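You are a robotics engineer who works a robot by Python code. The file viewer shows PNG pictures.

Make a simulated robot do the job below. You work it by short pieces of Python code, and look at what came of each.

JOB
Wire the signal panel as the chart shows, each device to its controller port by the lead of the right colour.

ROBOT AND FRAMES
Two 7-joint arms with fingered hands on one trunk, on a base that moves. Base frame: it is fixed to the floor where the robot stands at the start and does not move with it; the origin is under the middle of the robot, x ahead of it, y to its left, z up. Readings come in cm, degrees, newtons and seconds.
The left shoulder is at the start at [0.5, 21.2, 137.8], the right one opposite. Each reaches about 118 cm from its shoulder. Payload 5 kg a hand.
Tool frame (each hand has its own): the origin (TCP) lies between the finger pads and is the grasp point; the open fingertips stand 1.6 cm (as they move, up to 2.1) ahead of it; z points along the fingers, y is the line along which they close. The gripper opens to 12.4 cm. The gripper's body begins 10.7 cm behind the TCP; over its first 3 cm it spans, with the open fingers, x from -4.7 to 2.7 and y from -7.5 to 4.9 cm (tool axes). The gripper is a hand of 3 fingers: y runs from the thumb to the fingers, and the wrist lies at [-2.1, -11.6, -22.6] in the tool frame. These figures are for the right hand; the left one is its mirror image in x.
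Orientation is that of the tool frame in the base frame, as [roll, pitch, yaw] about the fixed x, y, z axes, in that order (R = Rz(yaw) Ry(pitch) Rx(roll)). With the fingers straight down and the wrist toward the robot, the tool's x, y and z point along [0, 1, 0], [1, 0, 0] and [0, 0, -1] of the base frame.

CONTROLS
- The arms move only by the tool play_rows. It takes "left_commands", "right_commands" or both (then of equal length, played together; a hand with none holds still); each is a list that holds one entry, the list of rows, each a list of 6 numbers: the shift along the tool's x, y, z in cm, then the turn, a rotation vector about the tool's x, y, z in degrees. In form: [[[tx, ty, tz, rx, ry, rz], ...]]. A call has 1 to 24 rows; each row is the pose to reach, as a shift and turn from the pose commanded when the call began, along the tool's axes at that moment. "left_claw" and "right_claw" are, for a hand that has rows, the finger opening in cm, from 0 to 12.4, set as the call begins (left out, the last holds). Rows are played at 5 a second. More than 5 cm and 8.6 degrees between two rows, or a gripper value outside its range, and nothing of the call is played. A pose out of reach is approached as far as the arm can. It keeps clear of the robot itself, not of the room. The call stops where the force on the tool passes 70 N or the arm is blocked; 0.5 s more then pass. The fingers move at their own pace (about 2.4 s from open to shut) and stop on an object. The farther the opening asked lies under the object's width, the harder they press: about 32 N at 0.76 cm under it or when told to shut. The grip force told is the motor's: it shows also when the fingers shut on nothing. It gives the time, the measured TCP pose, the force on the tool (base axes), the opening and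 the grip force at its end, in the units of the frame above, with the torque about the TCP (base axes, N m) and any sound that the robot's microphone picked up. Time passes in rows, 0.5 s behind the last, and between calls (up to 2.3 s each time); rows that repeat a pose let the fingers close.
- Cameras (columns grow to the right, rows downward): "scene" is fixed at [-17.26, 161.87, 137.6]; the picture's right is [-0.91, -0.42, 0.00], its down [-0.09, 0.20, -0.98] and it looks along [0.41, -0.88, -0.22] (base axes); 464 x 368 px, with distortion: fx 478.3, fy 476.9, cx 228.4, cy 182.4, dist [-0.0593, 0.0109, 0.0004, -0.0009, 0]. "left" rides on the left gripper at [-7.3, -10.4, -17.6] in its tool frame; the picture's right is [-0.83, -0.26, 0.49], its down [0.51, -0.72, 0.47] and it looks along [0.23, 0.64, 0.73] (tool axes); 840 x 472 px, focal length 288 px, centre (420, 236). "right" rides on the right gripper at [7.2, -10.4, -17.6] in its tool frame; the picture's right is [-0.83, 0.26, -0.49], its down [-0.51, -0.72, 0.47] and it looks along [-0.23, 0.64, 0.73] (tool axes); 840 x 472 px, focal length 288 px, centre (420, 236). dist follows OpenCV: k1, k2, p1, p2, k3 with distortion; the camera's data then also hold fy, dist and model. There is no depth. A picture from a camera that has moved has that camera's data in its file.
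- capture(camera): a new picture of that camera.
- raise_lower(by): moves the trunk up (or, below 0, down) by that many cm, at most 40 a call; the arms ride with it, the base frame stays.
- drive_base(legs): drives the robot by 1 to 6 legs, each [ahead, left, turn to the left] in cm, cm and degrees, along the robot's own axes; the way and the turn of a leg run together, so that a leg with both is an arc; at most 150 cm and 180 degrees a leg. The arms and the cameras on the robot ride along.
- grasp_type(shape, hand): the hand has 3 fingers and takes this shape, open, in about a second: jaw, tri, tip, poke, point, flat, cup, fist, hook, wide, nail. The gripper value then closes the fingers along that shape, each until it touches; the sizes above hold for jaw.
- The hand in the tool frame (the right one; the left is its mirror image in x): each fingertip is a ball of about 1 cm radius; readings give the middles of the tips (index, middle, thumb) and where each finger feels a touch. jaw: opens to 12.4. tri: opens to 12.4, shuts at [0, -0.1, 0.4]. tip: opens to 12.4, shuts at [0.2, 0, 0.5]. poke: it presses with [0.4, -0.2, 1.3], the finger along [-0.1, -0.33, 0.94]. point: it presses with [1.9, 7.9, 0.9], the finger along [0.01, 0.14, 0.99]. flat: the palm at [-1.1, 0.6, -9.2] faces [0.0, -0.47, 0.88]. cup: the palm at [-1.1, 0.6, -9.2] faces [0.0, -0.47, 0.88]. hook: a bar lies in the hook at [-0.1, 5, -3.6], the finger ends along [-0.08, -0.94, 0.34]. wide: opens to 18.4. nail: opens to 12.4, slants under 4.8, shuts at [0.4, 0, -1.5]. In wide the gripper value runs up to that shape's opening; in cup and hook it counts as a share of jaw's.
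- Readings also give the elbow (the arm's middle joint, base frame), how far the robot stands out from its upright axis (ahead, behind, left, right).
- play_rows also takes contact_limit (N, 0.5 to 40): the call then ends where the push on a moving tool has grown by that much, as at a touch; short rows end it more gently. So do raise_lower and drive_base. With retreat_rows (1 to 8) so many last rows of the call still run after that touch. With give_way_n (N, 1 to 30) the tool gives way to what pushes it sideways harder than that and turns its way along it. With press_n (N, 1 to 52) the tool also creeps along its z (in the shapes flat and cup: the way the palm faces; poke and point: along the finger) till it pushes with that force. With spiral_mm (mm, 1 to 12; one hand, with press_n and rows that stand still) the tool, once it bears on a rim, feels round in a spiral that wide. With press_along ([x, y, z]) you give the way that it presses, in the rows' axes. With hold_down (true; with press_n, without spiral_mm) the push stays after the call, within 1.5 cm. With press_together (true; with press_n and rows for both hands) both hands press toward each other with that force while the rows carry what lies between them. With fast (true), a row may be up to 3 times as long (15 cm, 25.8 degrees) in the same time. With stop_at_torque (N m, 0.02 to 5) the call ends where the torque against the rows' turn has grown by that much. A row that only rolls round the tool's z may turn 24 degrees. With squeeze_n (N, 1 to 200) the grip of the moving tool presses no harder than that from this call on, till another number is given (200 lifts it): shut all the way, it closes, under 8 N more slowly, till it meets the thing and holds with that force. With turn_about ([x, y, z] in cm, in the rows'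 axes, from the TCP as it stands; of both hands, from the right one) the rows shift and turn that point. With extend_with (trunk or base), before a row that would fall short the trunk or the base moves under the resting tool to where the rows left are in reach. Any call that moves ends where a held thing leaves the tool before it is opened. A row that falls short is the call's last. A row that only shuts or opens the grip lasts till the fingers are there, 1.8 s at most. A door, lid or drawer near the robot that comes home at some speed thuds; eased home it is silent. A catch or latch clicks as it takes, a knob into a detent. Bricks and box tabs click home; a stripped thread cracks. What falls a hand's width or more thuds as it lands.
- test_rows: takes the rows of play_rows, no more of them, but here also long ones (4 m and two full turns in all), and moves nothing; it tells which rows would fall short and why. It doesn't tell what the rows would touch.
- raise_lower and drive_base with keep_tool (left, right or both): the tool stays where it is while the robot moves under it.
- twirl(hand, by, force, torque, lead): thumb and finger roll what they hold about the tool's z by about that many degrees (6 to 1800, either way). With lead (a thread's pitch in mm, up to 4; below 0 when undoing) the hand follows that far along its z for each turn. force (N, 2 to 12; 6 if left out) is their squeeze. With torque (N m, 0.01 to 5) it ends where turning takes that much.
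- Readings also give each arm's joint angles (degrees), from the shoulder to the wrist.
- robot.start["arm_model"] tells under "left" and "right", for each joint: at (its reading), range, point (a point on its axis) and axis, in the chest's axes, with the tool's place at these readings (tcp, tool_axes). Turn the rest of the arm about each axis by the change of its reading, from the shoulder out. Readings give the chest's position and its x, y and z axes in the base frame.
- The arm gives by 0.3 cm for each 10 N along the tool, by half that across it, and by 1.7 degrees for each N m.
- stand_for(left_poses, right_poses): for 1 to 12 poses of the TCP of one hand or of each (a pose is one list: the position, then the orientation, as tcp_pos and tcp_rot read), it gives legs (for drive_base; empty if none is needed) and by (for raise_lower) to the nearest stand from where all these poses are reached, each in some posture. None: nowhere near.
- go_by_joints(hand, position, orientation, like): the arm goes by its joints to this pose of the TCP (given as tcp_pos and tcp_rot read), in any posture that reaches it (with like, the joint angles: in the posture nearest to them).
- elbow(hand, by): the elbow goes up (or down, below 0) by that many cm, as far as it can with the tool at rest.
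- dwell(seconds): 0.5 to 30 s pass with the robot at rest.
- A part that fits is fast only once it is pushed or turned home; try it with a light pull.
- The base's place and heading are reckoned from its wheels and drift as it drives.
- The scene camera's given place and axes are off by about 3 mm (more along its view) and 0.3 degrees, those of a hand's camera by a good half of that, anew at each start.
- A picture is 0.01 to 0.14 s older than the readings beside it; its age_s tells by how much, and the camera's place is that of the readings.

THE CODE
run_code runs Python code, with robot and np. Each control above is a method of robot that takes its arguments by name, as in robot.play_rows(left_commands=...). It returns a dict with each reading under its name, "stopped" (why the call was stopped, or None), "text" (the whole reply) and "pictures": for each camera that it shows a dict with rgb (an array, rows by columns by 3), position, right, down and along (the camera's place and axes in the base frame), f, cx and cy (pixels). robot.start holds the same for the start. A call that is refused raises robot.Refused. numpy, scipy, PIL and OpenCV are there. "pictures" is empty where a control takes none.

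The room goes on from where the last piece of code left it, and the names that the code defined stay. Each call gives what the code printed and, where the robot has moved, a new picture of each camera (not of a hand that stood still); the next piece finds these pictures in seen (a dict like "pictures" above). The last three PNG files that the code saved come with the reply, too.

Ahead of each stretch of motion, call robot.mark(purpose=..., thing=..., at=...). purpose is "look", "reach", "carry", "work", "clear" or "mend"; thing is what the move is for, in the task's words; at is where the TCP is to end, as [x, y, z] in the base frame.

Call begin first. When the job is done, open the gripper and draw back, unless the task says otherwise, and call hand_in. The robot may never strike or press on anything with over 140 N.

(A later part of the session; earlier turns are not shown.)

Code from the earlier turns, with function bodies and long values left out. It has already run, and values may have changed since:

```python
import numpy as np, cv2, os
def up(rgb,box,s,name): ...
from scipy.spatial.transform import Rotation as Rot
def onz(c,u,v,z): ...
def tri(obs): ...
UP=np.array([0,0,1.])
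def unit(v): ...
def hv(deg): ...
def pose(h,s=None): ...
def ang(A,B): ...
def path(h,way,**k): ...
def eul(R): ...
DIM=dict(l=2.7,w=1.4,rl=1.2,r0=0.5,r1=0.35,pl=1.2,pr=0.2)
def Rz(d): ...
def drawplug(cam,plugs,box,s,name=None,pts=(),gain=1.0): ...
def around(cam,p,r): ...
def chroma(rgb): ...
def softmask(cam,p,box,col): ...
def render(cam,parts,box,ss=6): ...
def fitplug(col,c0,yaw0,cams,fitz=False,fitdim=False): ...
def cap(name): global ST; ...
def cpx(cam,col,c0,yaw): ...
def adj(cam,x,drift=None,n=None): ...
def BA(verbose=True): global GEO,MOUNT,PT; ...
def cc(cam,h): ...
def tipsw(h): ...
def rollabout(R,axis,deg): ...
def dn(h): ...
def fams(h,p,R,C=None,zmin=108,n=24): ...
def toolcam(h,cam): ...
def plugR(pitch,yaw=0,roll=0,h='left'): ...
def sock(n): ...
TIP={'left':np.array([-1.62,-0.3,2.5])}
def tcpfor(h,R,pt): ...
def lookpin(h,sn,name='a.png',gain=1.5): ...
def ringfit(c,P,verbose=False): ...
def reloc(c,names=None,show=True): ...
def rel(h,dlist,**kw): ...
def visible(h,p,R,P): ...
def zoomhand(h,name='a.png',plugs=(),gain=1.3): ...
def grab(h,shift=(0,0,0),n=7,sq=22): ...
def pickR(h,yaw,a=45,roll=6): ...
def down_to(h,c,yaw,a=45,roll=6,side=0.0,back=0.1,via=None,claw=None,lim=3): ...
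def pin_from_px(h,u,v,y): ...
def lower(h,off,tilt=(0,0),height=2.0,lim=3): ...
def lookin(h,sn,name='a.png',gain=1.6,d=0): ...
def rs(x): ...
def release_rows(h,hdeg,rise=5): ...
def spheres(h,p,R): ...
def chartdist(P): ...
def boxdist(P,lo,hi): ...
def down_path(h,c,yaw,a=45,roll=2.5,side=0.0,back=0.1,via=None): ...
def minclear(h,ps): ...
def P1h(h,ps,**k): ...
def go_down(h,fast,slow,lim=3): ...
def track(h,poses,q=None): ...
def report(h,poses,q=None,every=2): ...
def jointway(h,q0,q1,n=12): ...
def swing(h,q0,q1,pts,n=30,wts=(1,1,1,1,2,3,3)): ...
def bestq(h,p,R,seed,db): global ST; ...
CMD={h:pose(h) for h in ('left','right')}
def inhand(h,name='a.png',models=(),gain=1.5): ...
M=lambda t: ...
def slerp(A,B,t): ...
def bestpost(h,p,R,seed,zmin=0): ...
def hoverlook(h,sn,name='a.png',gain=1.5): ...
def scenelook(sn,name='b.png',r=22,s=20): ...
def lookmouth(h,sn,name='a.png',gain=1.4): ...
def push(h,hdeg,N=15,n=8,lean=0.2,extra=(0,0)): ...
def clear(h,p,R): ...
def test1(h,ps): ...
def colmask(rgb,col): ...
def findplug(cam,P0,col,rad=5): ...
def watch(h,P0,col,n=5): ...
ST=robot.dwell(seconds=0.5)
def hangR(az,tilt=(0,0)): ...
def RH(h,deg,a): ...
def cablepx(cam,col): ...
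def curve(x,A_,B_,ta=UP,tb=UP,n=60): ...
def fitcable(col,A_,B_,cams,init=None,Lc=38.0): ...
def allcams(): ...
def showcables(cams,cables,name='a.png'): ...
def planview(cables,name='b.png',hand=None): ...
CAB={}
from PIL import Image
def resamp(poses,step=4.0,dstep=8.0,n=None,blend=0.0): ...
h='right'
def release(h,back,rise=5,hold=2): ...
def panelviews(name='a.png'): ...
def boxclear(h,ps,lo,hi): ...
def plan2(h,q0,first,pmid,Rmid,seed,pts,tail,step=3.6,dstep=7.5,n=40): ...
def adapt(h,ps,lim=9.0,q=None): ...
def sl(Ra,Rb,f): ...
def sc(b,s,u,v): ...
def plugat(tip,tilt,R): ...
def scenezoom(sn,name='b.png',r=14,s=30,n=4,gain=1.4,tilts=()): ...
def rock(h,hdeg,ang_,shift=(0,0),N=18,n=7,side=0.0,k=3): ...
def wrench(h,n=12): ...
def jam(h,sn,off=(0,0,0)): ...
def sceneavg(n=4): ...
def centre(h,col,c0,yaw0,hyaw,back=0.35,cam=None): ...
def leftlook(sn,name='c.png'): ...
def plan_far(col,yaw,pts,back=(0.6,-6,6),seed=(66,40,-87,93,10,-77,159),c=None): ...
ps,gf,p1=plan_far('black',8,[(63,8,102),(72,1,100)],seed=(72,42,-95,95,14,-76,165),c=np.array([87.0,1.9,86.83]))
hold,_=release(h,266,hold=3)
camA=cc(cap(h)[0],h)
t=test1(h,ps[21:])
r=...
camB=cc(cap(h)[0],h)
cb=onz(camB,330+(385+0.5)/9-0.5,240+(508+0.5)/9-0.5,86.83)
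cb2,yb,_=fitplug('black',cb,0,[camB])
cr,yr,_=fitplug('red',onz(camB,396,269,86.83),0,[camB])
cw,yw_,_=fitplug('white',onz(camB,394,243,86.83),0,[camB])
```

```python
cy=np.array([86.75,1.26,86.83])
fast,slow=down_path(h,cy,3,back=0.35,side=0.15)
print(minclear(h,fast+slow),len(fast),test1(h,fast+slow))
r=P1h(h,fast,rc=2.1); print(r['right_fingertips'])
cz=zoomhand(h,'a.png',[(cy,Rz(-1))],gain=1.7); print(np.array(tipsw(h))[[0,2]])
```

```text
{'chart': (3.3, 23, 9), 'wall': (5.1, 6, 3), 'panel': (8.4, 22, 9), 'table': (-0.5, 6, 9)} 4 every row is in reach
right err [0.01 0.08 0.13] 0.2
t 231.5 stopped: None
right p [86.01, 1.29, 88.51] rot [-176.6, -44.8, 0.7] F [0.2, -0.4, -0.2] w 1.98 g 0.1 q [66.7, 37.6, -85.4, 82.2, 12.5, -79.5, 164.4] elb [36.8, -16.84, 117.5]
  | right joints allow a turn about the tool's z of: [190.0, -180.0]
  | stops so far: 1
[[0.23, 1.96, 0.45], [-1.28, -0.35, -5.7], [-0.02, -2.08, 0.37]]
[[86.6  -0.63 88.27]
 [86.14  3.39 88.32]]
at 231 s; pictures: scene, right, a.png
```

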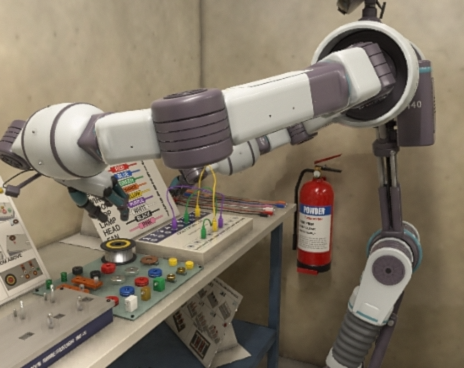

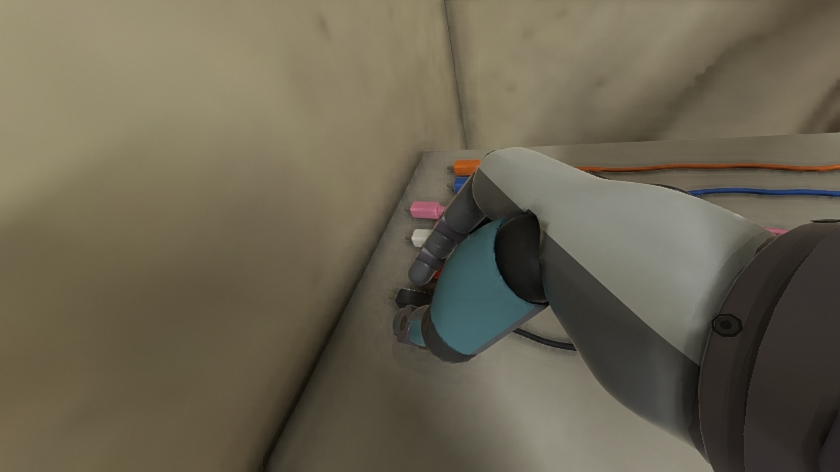

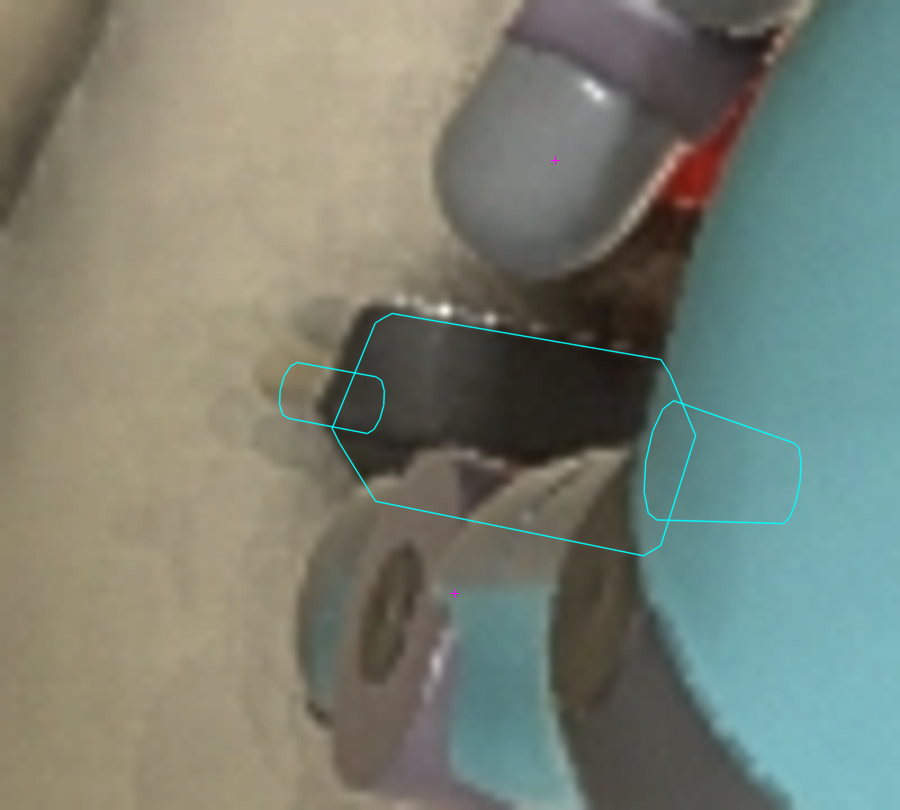

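```python
cy=np.array([86.98,1.14,86.83])
slow=[(p_+[0.22,-0.06,0],R_) for p_,R_ in slow]
r=P1h(h,slow,contact_limit=3); CMD[h]=(pose(h)[0],slow[-1][1]); t=np.array(tipsw(h)); print(t[[0,2]])
cz=zoomhand(h,'b.png',[(cy,Rz(-1))],gain=1.7)
d=cy-0.35*hv(0)-(t[0]+t[2])/2; d[2]=0; print(d)
```

```text
right err [-0.05  0.05  0.46] 0.28
t 233.0 stopped: stopped in row 5 (right hand): the force on the tool changed by as much as was asked; the commanded pose now lies on the row's line, as far along as the tool got
right p [86.17, 1.2, 87.59] rot [-176.8, -44.8, 0.8] F [0.7, -0.2, 3.1] w 2.04 g 0.1 q [61.7, 36.5, -78.5, 80.7, 8.4, -79.2, 160.8] elb [36.0, -16.22, 115.03]
  | right_touch: [[-0.46, 2.05, 1.51], -, -]
  | right joints allow a turn about the tool's z of: [190.0, -180.0]
  | stops so far: 1
  | stopped in row 5 (right hand): the force on the tool changed by as much as was asked; the commanded pose now lies on the row's line, as far along as the tool got
[[86.75 -0.72 87.36]
 [86.31  3.3  87.4 ]]
[ 0.1  -0.15  0.  ]
at 233 s; pictures: scene, right, b.png
```

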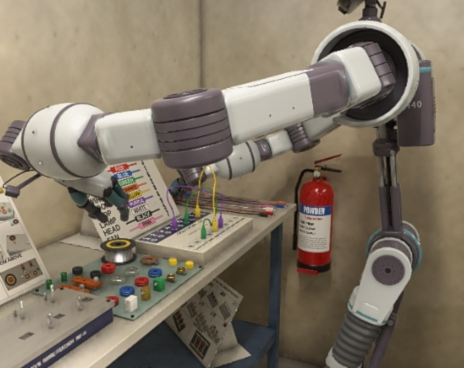

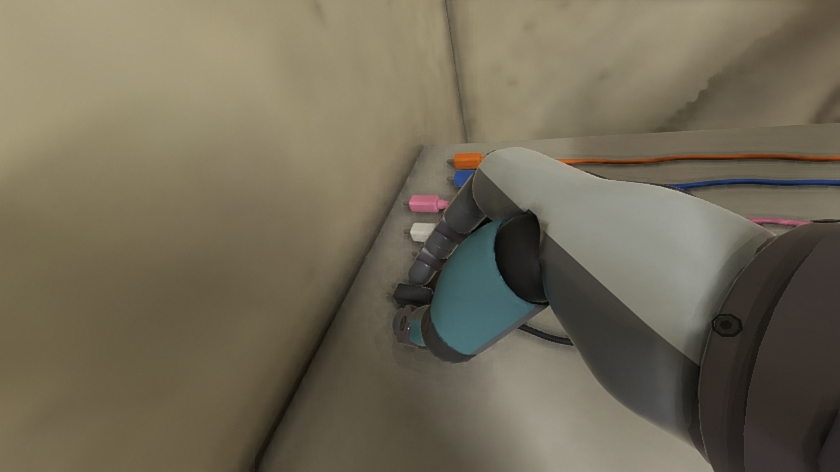

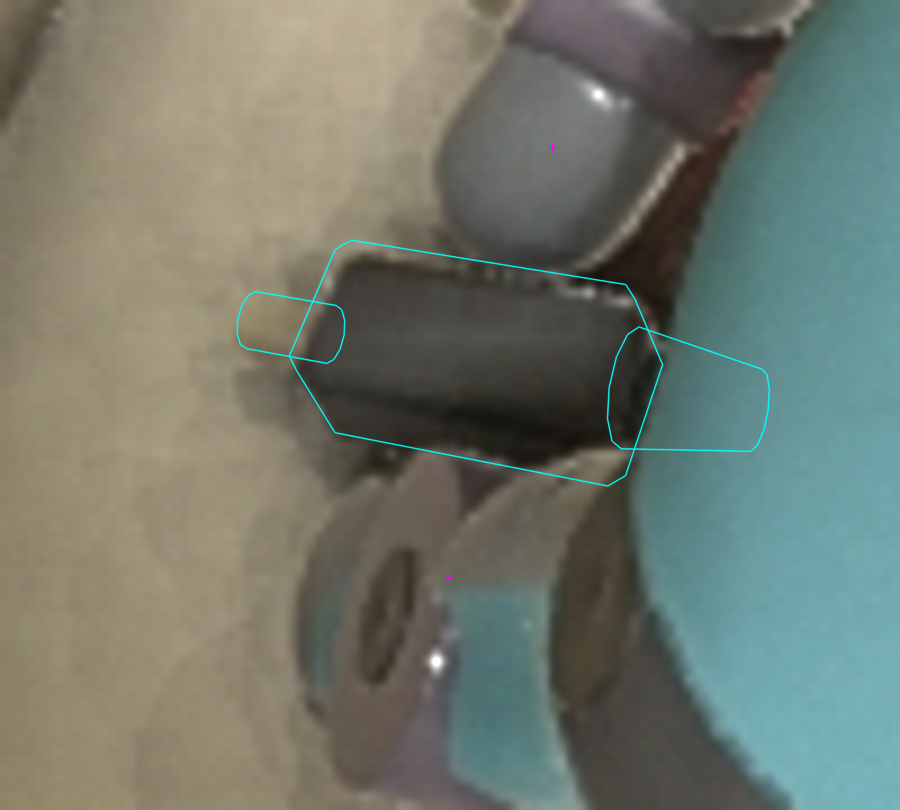

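```python
r=grab(h,(0.05,-0.1,0),n=7,sq=8)
cz=zoomhand(h,'a.png',[(cy,Rz(0))],gain=1.7)
TIP['right']=np.array([1.68,-0.15,2.62])
p,R=pose(h); CMD[h]=(p-0.035*np.array(ST[h+'_wrist_force']),R)
Rd=RH(h,104,45); hovd=tcpfor(h,Rd,sock('d8')+[-0.1,-0.25,1.7]); Rk=RH(h,85,38)
way=[(p+[-0.5,0,4],R),((71,2,103),sl(R,Rk,0.45)),((50,7,105),Rk),((40,17,100),Rd),(hovd+[-5.5,0,0.4],Rd),(hovd,Rd)]
ps=adapt(h,path(h,way,step=4.0,dstep=7.5,blend=3),10)
tr=report(h,ps,every=2); print(len(ps),boxclear(h,ps,(46,23,90),(62,43,110)))
```

```text
right err [ 0.    0.12 -0.09] 0.18
t 234.9 stopped: None
right p [86.22, 1.22, 87.5] rot [-176.5, -44.9, 0.7] F [-0.1, 0.6, 1.9] w 0.92 g 6.5 q [61.6, 36.6, -78.4, 80.7, 8.5, -79.1, 160.9] elb [35.65, -16.1, 114.71]
  | left_mean force: [0.22, 0.09, -0.05]
  | right_mean force: [0.03, 0.26, 2.2]
  | right_touch: [[0.16, 0.72, 0.71], -, [-0.09, -1.09, 0.67]]
  | right joints allow a turn about the tool's z of: [190.0, -180.0]
  | stops so far: 1
[[0.21, 1.44, 0.43], [-1.25, -0.4, -6.73], [0.08, -1.65, 0.43]] tips [[86.75 -0.18 87.28]
 [86.49  2.9  87.32]]
0 ok [86.  1. 89.] [ 62.  38. -78.  83.   9. -81. 160.] dq 2 E [ 36. -17. 116.] W [ 68.  11. 104.]
2 ok [82.  1. 94.] [ 66.  42. -80.  93.  14. -88. 148.] dq 6 E [ 35. -20. 119.] W [ 65.  11. 110.]
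4 ok [78.  2. 97.] [ 71.  45. -83. 100.  17. -94. 135.] dq 6 E [ 35. -22. 122.] W [ 62.  12. 114.]
6 ok [ 74.   2. 100.] [ 75.  47. -86. 107.  21. -99. 122.] dq 6 E [ 35. -23. 125.] W [ 60.  13. 118.]
8 ok [ 70.   2. 103.] [  79.   48.  -89.  112.   24. -105.  110.] dq 6 E [ 35. -24. 127.] W [ 57.  14. 121.]
10 ok [ 65.   3. 104.] [  82.   48.  -93.  118.   25. -110.  100.] dq 5 E [ 36. -23. 129.] W [ 53.  17. 121.]
12 FAIL [ 61.   4. 104.] [  85.   46.  -98.  122.   27. -115.   91.] dq 4 E [ 37. -23. 130.] W [ 50.  19. 122.]
13 FAIL [ 58.   5. 104.] [  93.   44. -108.  125.   33. -115.   92.] dq 10 E [ 39. -21. 134.] W [ 48.  20. 121.]
14 FAIL [ 56.   6. 104.] [  99.   41. -116.  127.   38. -115.   92.] dq 8 E [ 40. -20. 137.] W [ 46.  21. 121.]
16 ok [ 51.   7. 105.] [ 106.   34. -126.  131.   45. -115.   90.] dq 5 E [ 43. -15. 142.] W [ 41.  24. 121.]
18 ok [ 46.  11. 103.] [ 106.   27. -130.  138.   44. -115.   95.] dq 3 E [ 46. -10. 142.] W [ 33.  26. 119.]
20 ok [ 41.  17. 100.] [ 103.   18. -133.  142.   41. -115.  102.] dq 5 E [ 49.  -2. 140.] W [ 26.  28. 117.]
22 ok [42. 23. 96.] [  98.   10. -131.  134.   42. -114.  102.] dq 5 E [ 50.   4. 136.] W [ 27.  34. 113.]
24 ok [48. 24. 95.] [ 100.   11. -131.  127.   41. -108.   97.] dq 2 E [ 50.   3. 138.] W [ 33.  35. 112.]
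{'chart': (4.2, 23, 0), 'wall': (5.1, 6, 0), 'panel': (3.0, 6, 24), 'table': (1.8, 6, 0)}
25 [7.7, 7.1, 6.5, 6.1, 6.2, 6.7, 7.3, 7.9, 6.4, 4.7, 3.5, 2.5, 1.7, 0.9, 0.1, -0.7, 1.3, 2.2, 0.8, -0.3, 0.5, -1.0, -1.3, -1.8, -2.4]
at 235 s; pictures: scene, right, a.png
```

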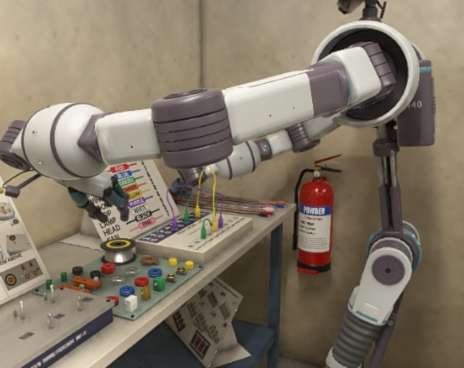

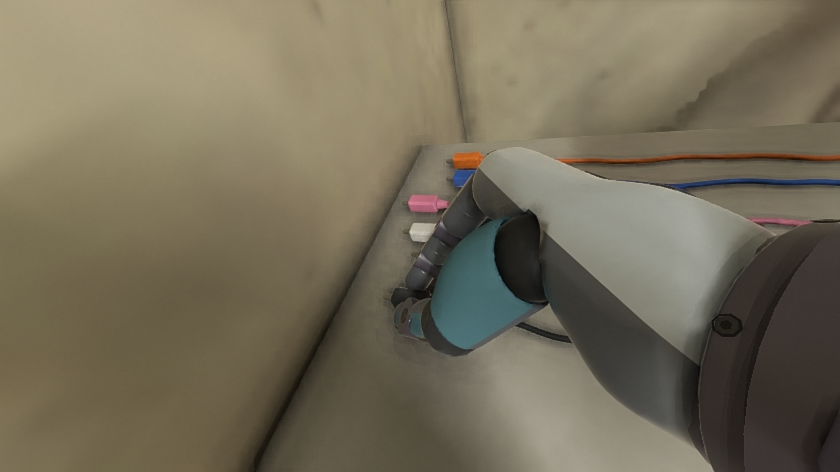

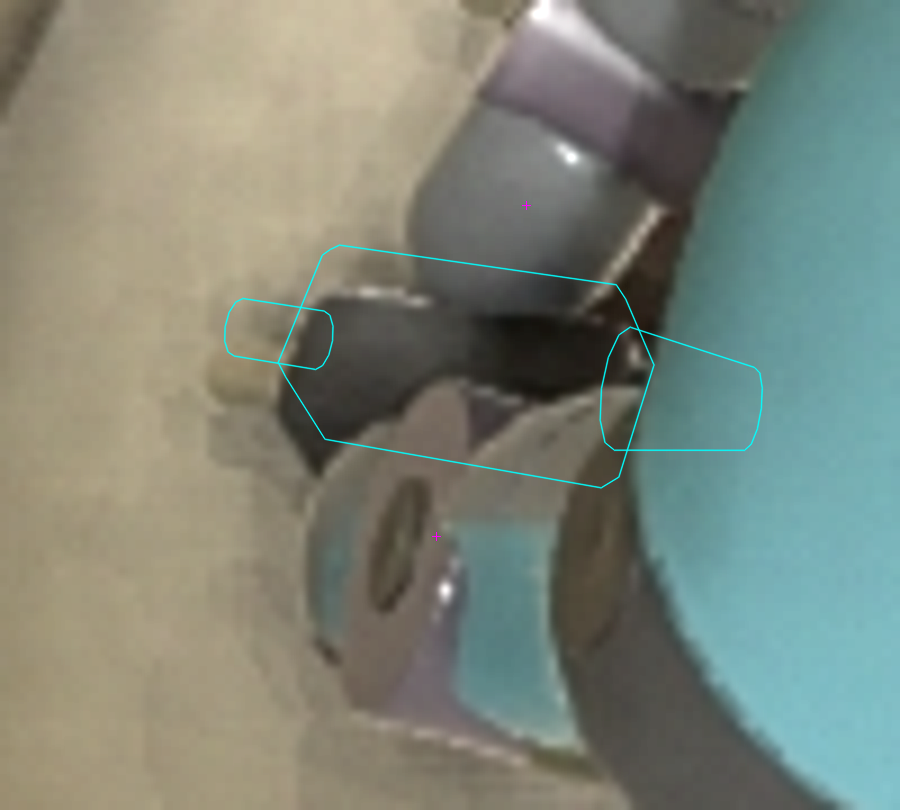

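```python
def arch(a_,b_,H=16,lean=0.0,n=30):
    A_=sock(a_)+[0,0,4]; B_=sock(b_)+[0,0,4]; u=unit((B_-A_)*[1,1,0]); nrm=np.array([-u[1],u[0],0]); t=np.linspace(0,1,n)
    return np.array([A_+(B_-A_)*(1-np.cos(np.pi*k))/2+np.sin(np.pi*k)**0.8*H*(UP*np.cos(lean)+nrm*np.sin(lean)) if 0<k<1 else (A_ if k==0 else B_) for k in t])
CAB['yellow']=arch('d5','c8',15)
def cabclear(h,ps,cols):
    P=np.vstack([CAB[c_] for c_ in cols]); out=[]
    for p_,R_ in ps:
        S,rr=spheres(h,p_,R_); out.append(round(float((np.linalg.norm(S[:,None]-P[None],axis=-1)-rr[:,None]).min()),1))
    return out
way=[(p+[-0.2,0,4],R),((83,2,106),sl(R,Rk,0.3)),((66,7,108),sl(R,Rk,0.65)),((50,12,105),Rk),((42,20,98.5),Rd),(hovd+[-4.0,0,0.4],Rd),(hovd,Rd)]
ps=adapt(h,path(h,way,step=4.2,dstep=7.5,blend=3),10)
tr=report(h,ps,every=2); print(len(ps),cabclear(h,ps,['yellow'])); print(test1(h,ps[:24]))
```

```text
0 ok [86.  1. 90.] [ 62.  38. -78.  83.   9. -81. 160.] dq 2 E [ 36. -17. 116.] W [ 68.  11. 104.]
2 ok [85.  1. 97.] [ 69.  41. -79.  90.  15. -87. 145.] dq 8 E [ 37. -19. 120.] W [ 68.  12. 113.]
4 ok [ 84.   2. 103.] [ 75.  42. -81.  94.  21. -93. 130.] dq 8 E [ 38. -20. 124.] W [ 68.  12. 119.]
6 ok [ 81.   3. 106.] [ 80.  43. -84.  99.  24. -98. 116.] dq 6 E [ 38. -20. 127.] W [ 66.  14. 124.]
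8 ok [ 75.   4. 107.] [  83.   44.  -88.  107.   27. -105.  106.] dq 5 E [ 38. -21. 129.] W [ 61.  17. 125.]
10 ok [ 69.   6. 108.] [  86.   44.  -92.  114.   29. -112.   97.] dq 5 E [ 39. -21. 130.] W [ 56.  20. 126.]
11 FAIL [ 66.   7. 108.] [  87.   43.  -94.  117.   30. -115.   93.] dq 4 E [ 39. -20. 131.] W [ 54.  21. 126.]
12 FAIL [ 63.   8. 107.] [  94.   41. -103.  120.   36. -115.   94.] dq 9 E [ 40. -19. 135.] W [ 52.  23. 125.]
13 FAIL [ 60.   9. 107.] [  99.   38. -111.  122.   40. -115.   95.] dq 8 E [ 42. -17. 138.] W [ 49.  24. 124.]
14 ok [ 57.  10. 106.] [ 103.   35. -117.  125.   45. -115.   95.] dq 6 E [ 43. -15. 141.] W [ 47.  26. 123.]
16 ok [ 51.  12. 105.] [ 108.   26. -126.  129.   52. -115.   94.] dq 4 E [ 46.  -9. 144.] W [ 41.  29. 121.]
18 ok [ 46.  16. 102.] [ 104.   20. -129.  135.   47. -115.   97.] dq 4 E [ 48.  -4. 141.] W [ 33.  31. 118.]
20 ok [43. 22. 97.] [  99.   13. -130.  135.   41. -114.  100.] dq 4 E [ 50.   2. 137.] W [ 28.  33. 114.]
22 ok [48. 24. 95.] [  99.   11. -130.  127.   40. -109.   96.] dq 2 E [ 50.   3. 137.] W [ 33.  35. 112.]
{'chart': (4.1, 23, 0), 'wall': (5.0, 6, 0), 'panel': (3.0, 6, 22), 'table': (1.9, 6, 0)}
23 [10.4, 11.5, 12.7, 14.2, 15.9, 17.4, 17.2, 16.0, 15.0, 14.2, 11.6, 9.1, 6.5, 4.6, 3.9, 4.8, 6.5, 5.5, 5.9, 6.0, 4.1, 1.1, 0.6]
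every row is in reach
at 235 s; pictures: scene
```

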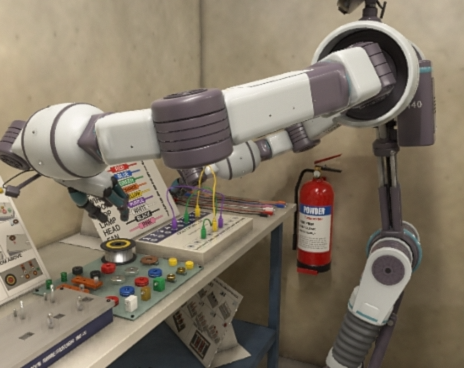

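```python
robot.mark(purpose='carry',thing='black lead plug to the HEAD socket',at=[float(x) for x in hovd])
r=P1h(h,ps,rc=0,squeeze_n=20); print(r['right_fingertips'],r['right_torque'])
cam,c=hoverlook(h,'d8','a.png',gain=1.3); cs,b=scenezoom('d8','b.png',r=18,s=22)
cs2=sceneavg(); up(cs2['rgb'],(160,150,300,250),8,'c.png')
```

```text
right err [ 0.26 -0.02 -0.23] 0.41
t 240.2 stopped: None
right p [47.79, 24.18, 94.51] rot [-180.0, 45.1, 103.6] F [-0.9, 0.1, -0.3] w 0.5 g 8.7 q [99.5, 10.3, -131.6, 126.7, 41.1, -107.3, 97.2] elb [49.99, 3.45, 137.59]
  | right_touch: [[0.22, 0.64, 0.64], -, [0.09, -0.74, 0.42]]
  | right joints allow a turn about the tool's z of: [70.0, -270.0]
  | stops so far: 1
[[0.29, 1.27, 0.59], [-1.28, -0.33, -7.14], [-0.07, -1.58, 0.34]] [0.01, -0.02, 0.0]
reloc [('c5', [-0.04, -0.39]), ('d4', [-0.05, -0.36]), ('d7', [-0.09, -0.38]), ('d8', [-0.1, -0.4]), ('d9', [-0.1, -0.39])] [ 0.09  0.34 -0.03 -0.02 -0.01  0.11] 0.1600829947140028
at 241 s; pictures: scene, right, a.png, b.png, c.png
```

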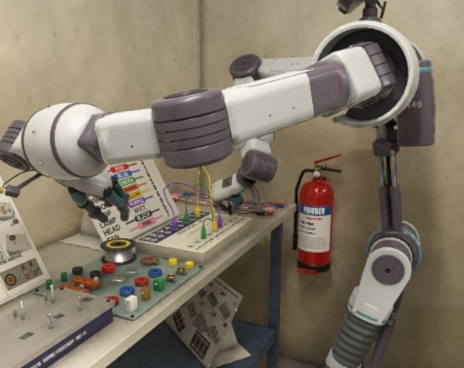

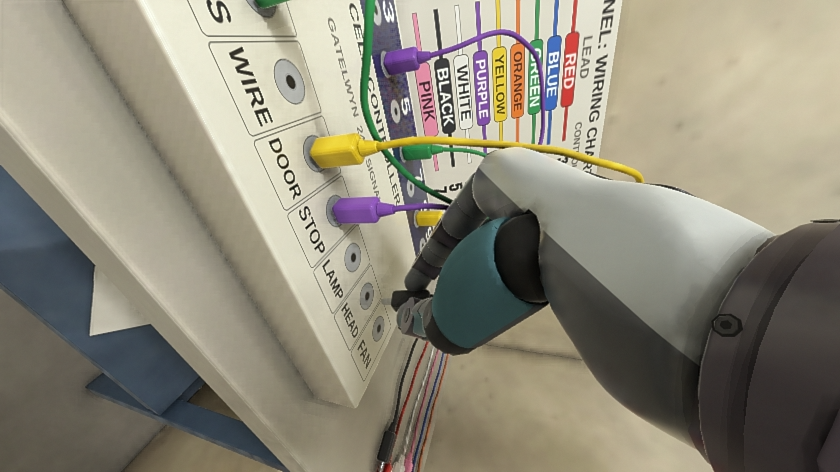

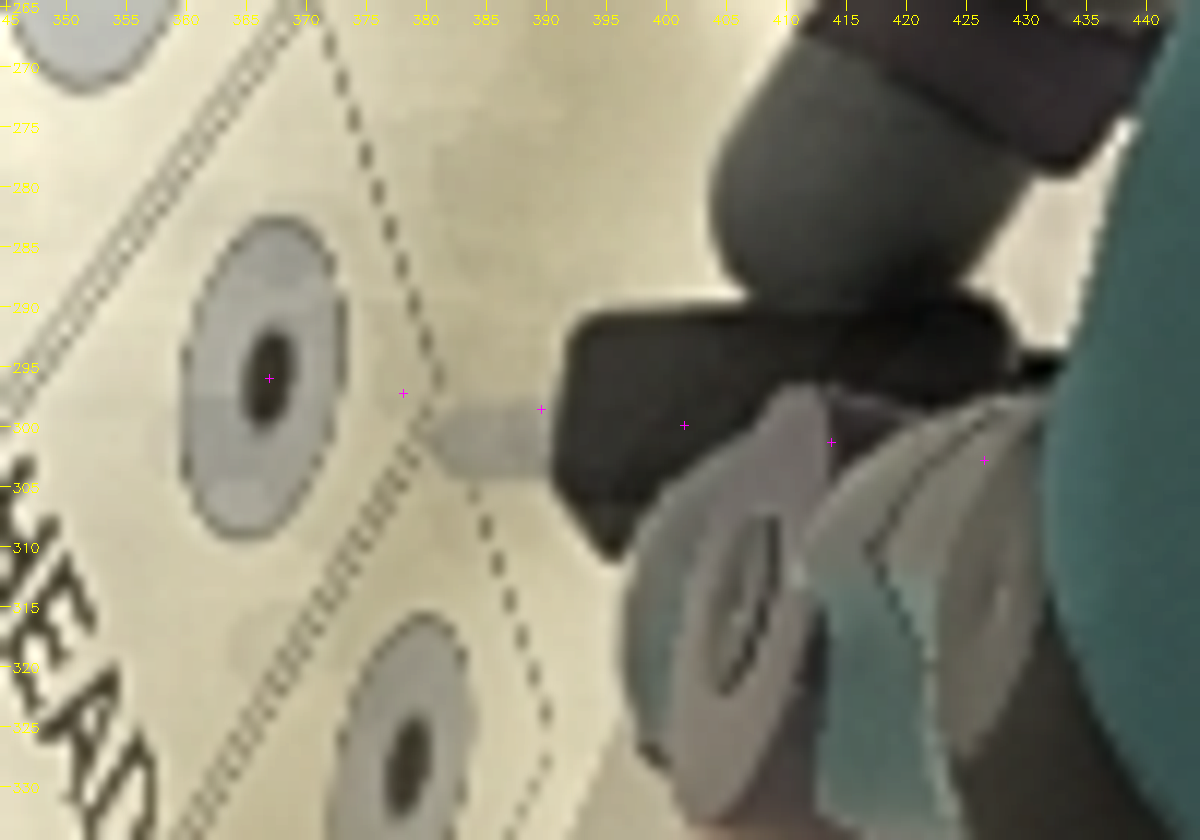

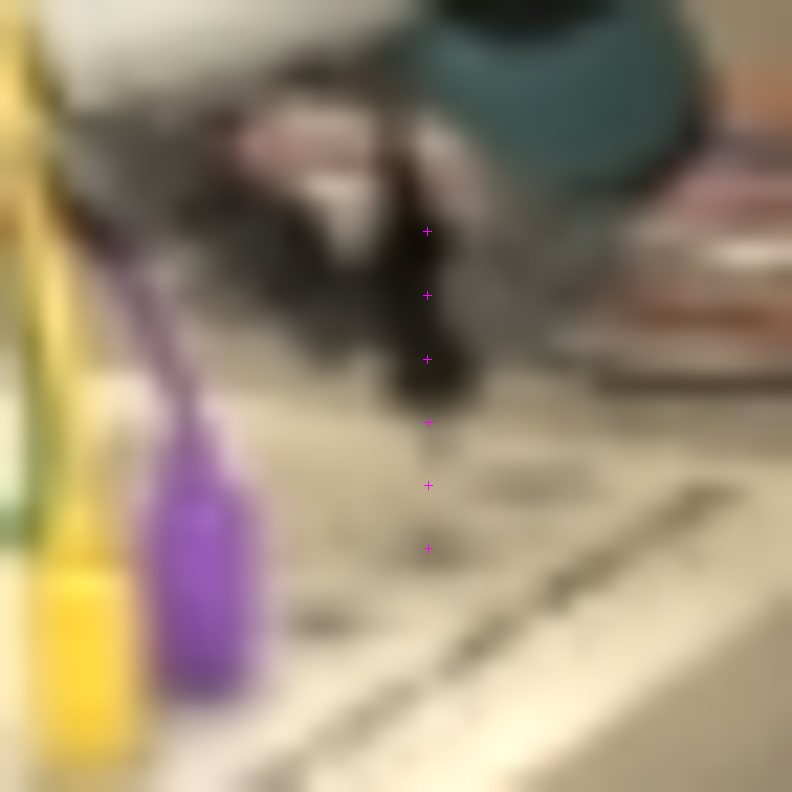

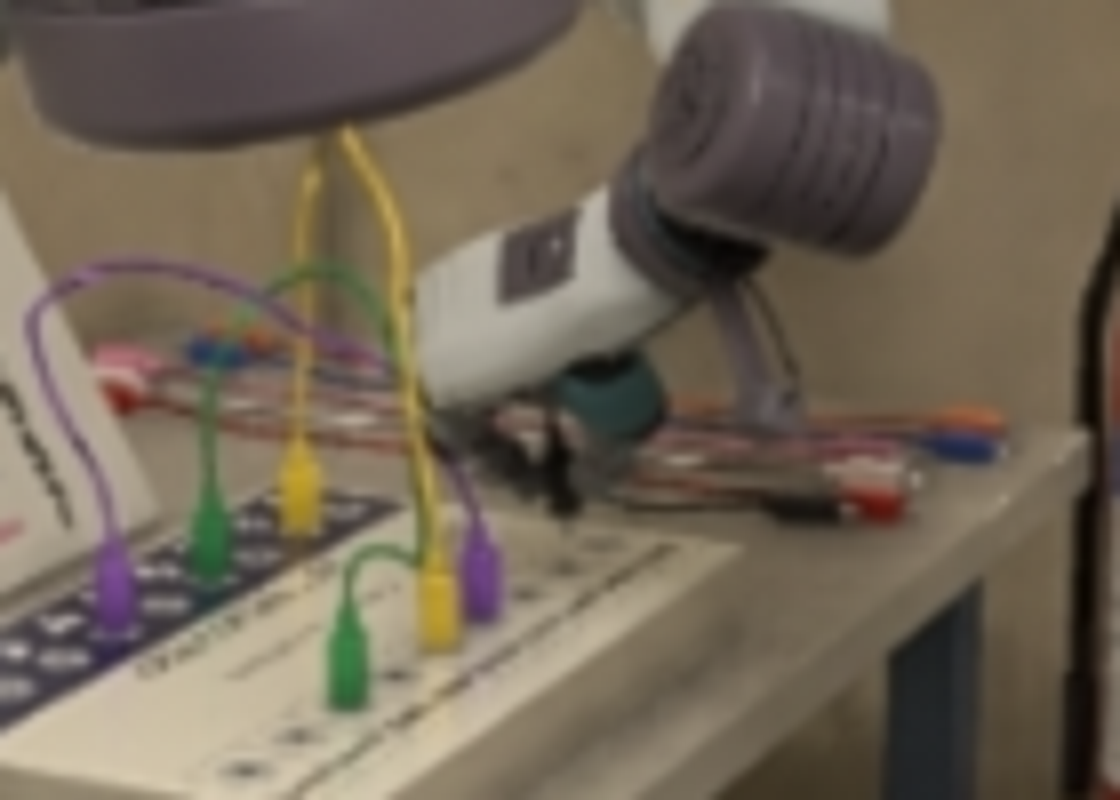

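```python
P,e=tri([(c,380.7,301.6),(cs,*sc(b,22,438,462))]); print(P-sock('d8'),e)
for z in (1.1,1.2,1.3,1.4,1.5): print(z,onz(c,380.7,301.6,90+z)-sock('d8'))
off=c['position']-cc(cam,h)['position']; t=np.array(tipsw(h))-sock('d8')+off; print(t[[0,2]],(t[0]+t[2])/2)
p,R=pose(h)
ims=[drawplug(c,[plugat(onz(c,380.7,301.6,91.3),t_,R)],(372,277,442,322),8,None,gain=1.5) for t_ in ((8,4),(10,2),(5,6),(10,0))]
Image.fromarray(np.vstack([np.hstack(ims[:2]),np.hstack(ims[2:])])).save('a.png')
```

```text
[-0.07 -0.32  1.24] [0.06, 0.06]
1.1 [ 0.01 -0.46  1.1 ]
1.2 [-0.12 -0.31  1.2 ]
1.3 [-0.26 -0.17  1.3 ]
1.4 [-0.39 -0.02  1.4 ]
1.5 [-0.52  0.13  1.5 ]
[[ 1.52  0.84  3.86]
 [-1.23  0.09  4.29]] [0.15 0.46 4.07]
at 241 s; pictures: a.png
```

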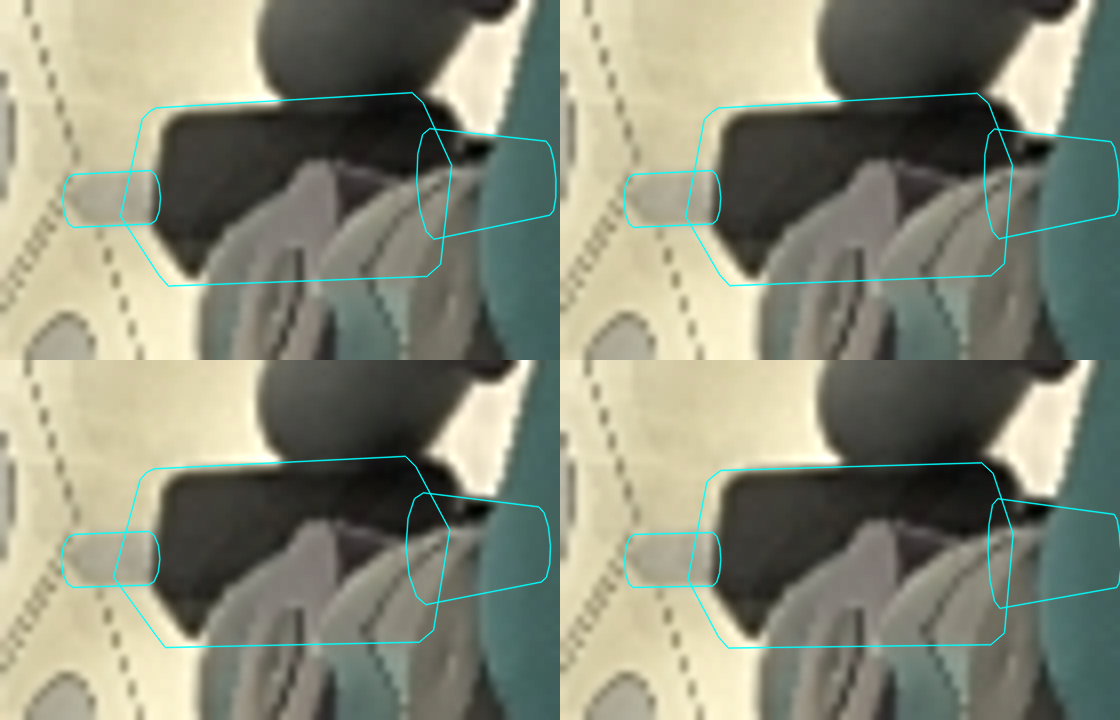

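```python
DIM['pl']=1.05
def plugat(tip,tilt,R):
    d=unit(np.array([np.tan(np.radians(tilt[0])),np.tan(np.radians(tilt[1])),1.])); y=R[:,1]-d*(R[:,1]@d); y=unit(y)
    return np.array(tip)+d*(DIM['pl']+DIM['l']/2),np.column_stack([-d,y,np.cross(-d,y)])
def lower2(h,sn,P,tilt,off,lim=3,dry=False):
    """P: pin tip minus socket (x,y,z); tilt: lean to take out; off: camera's reloc shift"""
    p,R=pose(h); TIP[h]=R.T@(sock(sn)+P-off-p); CMD[h]=(p,R); tip=p+R@TIP[h]
    R2=Rot.from_rotvec(np.radians([tilt[1],-tilt[0],0])).as_matrix()@R; n=int(np.ceil(ang(R,R2)/5)); H=P[2]; ps=[]
    for i in range(1,n+1):
        f=i/n; Ri=sl(R,R2,f); ps.append((tip-np.array([P[0]*f,P[1]*f,max(H-0.6,0)*f])-Ri@TIP[h],Ri))
    ps+=[(tip-np.array([P[0],P[1],H+z])-R2@TIP[h],R2) for z in (-0.35,-0.1,0.15,0.4,0.6,0.8,1.0)]
    print(TIP[h],test1(h,ps),minclear(h,ps))
    if dry: return ps
    r=P1h(h,ps,contact_limit=lim); CMD[h]=(pose(h)[0],R2); print('depth',-(pose(h)[0]+R2@TIP[h]+off-sock(sn))[2]); return r
robot.mark(purpose='work',thing='black lead plug into the HEAD socket',at=[47.3,24.3,92.3])
r=lower2(h,'d8',np.array([-0.2,-0.23,1.26]),(10.5,5),off)
c2=lookmouth(h,'d8','a.png',gain=1.5); off=c2['position']-cc(cap(h)[0],h)['position']; jam(h,'d8',off); cs,b=scenezoom('d8','b.png',r=14,s=22)
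```

```text
[ 1.69 -0.65  2.87] every row is in reach {'chart': (22.0, 11, 0), 'wall': (38.8, 11, 0), 'panel': (0.3, 0, 9), 'table': (4.3, 0, 9)}
right err [-0.1   0.09  0.66] 0.28
t 243.1 stopped: stopped in row 10 (right hand): the force on the tool changed by as much as was asked; the commanded pose now lies on the row's line, as far along as the tool got
right p [47.29, 24.21, 93.01] rot [165.0, 41.5, 93.3] F [0.1, 0.0, -1.0] w 0.51 g 14.3 q [96.3, 8.8, -135.6, 128.0, 31.6, -113.8, 107.9] elb [49.9, 4.83, 134.63]
  | right_touch: [[0.24, 0.58, 0.63], -, [-0.07, -0.78, 0.36]]
  | right joints allow a turn about the tool's z of: [50.0, -280.0]
  | stops so far: 1
  | stopped in row 10 (right hand): the force on the tool changed by as much as was asked; the commanded pose now lies on the row's line, as far along as the tool got
depth 0.3379770247702396
F [ 0.1  0.  -1. ] T [3. 0. 4.] top pressed toward (N cm): [-0.1  2.3]
at 243 s; pictures: scene, right, a.png, b.png
```

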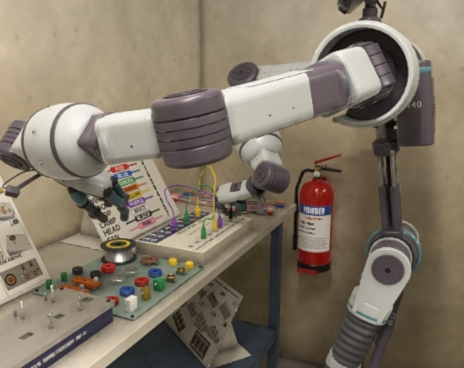

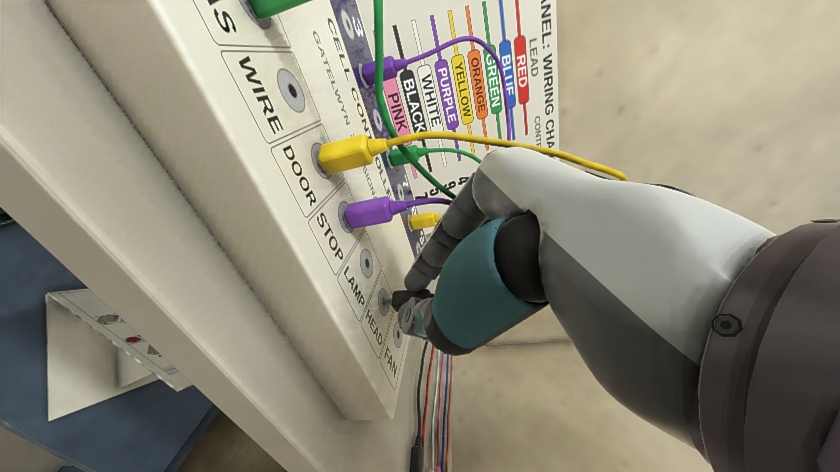

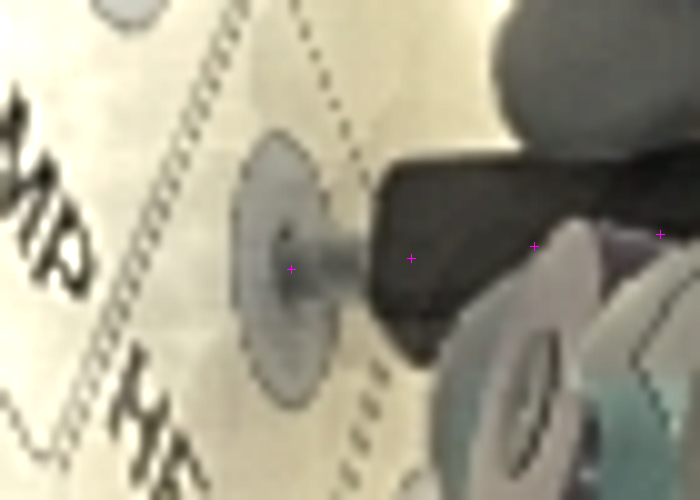

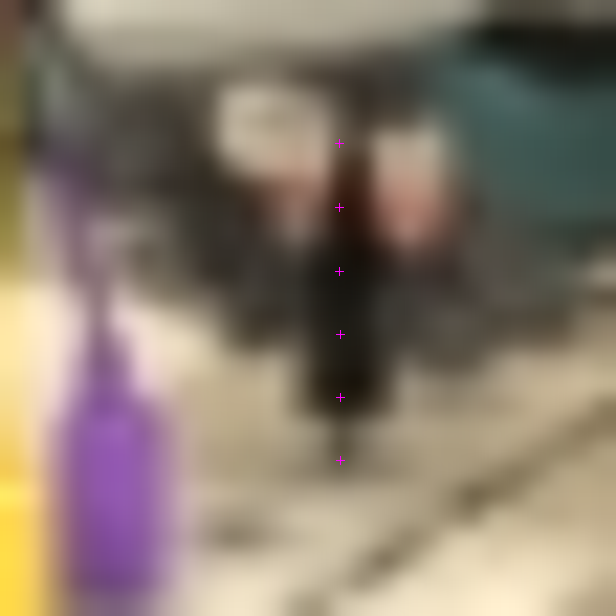

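```python
r=push(h,100,N=18,lean=0.15,n=9); jam(h,'d8',off)
c2=lookin(h,'d8','a.png',gain=1.6,d=0.0); print(np.array(tipsw(h))-sock('d8')+off); cs,b=scenezoom('d8','b.png',r=14,s=22)
```

```text
right err [-0.09  0.28 -0.92] 0.36
t 245.3 stopped: None
right p [47.23, 24.34, 92.09] rot [164.4, 41.4, 93.0] F [-0.9, 3.8, 14.2] w 0.31 g 20.0 q [95.1, 8.6, -136.1, 127.0, 30.4, -113.7, 108.0] elb [50.02, 4.74, 134.08]
  | left_mean force: [0.05, 0.19, -0.16]
  | right_mean force: [0.3, 2.9, 11.68]
  | right_touch: [[0.09, 0.75, 0.61], -, [-0.23, -0.57, 0.4]]
  | right joints allow a turn about the tool's z of: [50.0, -280.0]
  | heard: snap
  | stops so far: 1
SNAP [[0.29, 1.27, 0.59], [-1.28, -0.33, -7.14], [-0.41, -1.3, 0.3]]
F [-0.9  3.8 14.2] T [ 6. -9.  3.] top pressed toward (N cm): [7.  9.5]
[[ 1.08  1.01  1.77]
 [-2.71  4.28  8.07]
 [-1.42  0.08  1.92]]
at 245 s; pictures: scene, right, a.png, b.png
```

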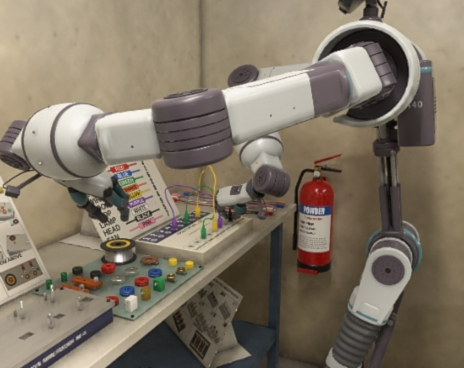

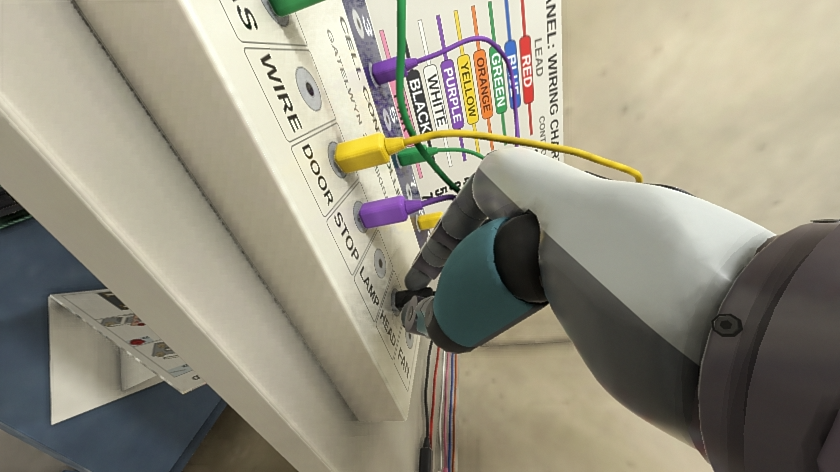

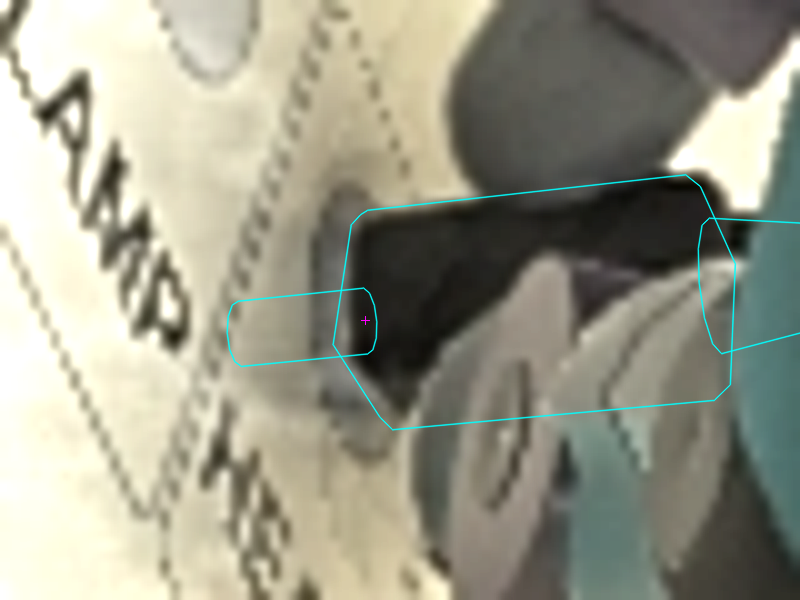

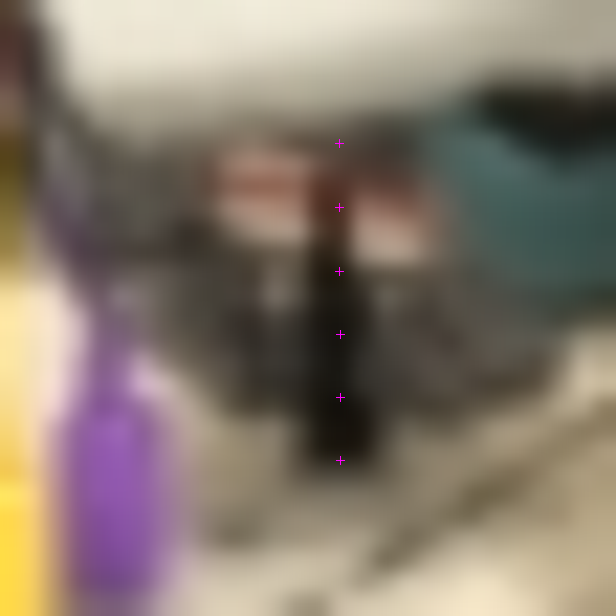

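```python
print(onz(c,386,446,86.83), tri([(c,386,446),(cs2,160+808/8,150+509/8)]))
print('red',onz(c,381,472,86.83))
up(np.clip(np.asarray(cam['rgb'])*1.3,0,255),(340,330,480,472),6,'a.png'); panelviews('b.png')
```

```text
[45.57  1.14 86.83] (array([46.48, -1.72, 85.68]), [0.02, 0.02])
red [43.41 -0.12 86.83]
at 245 s; pictures: a.png, b.png
```

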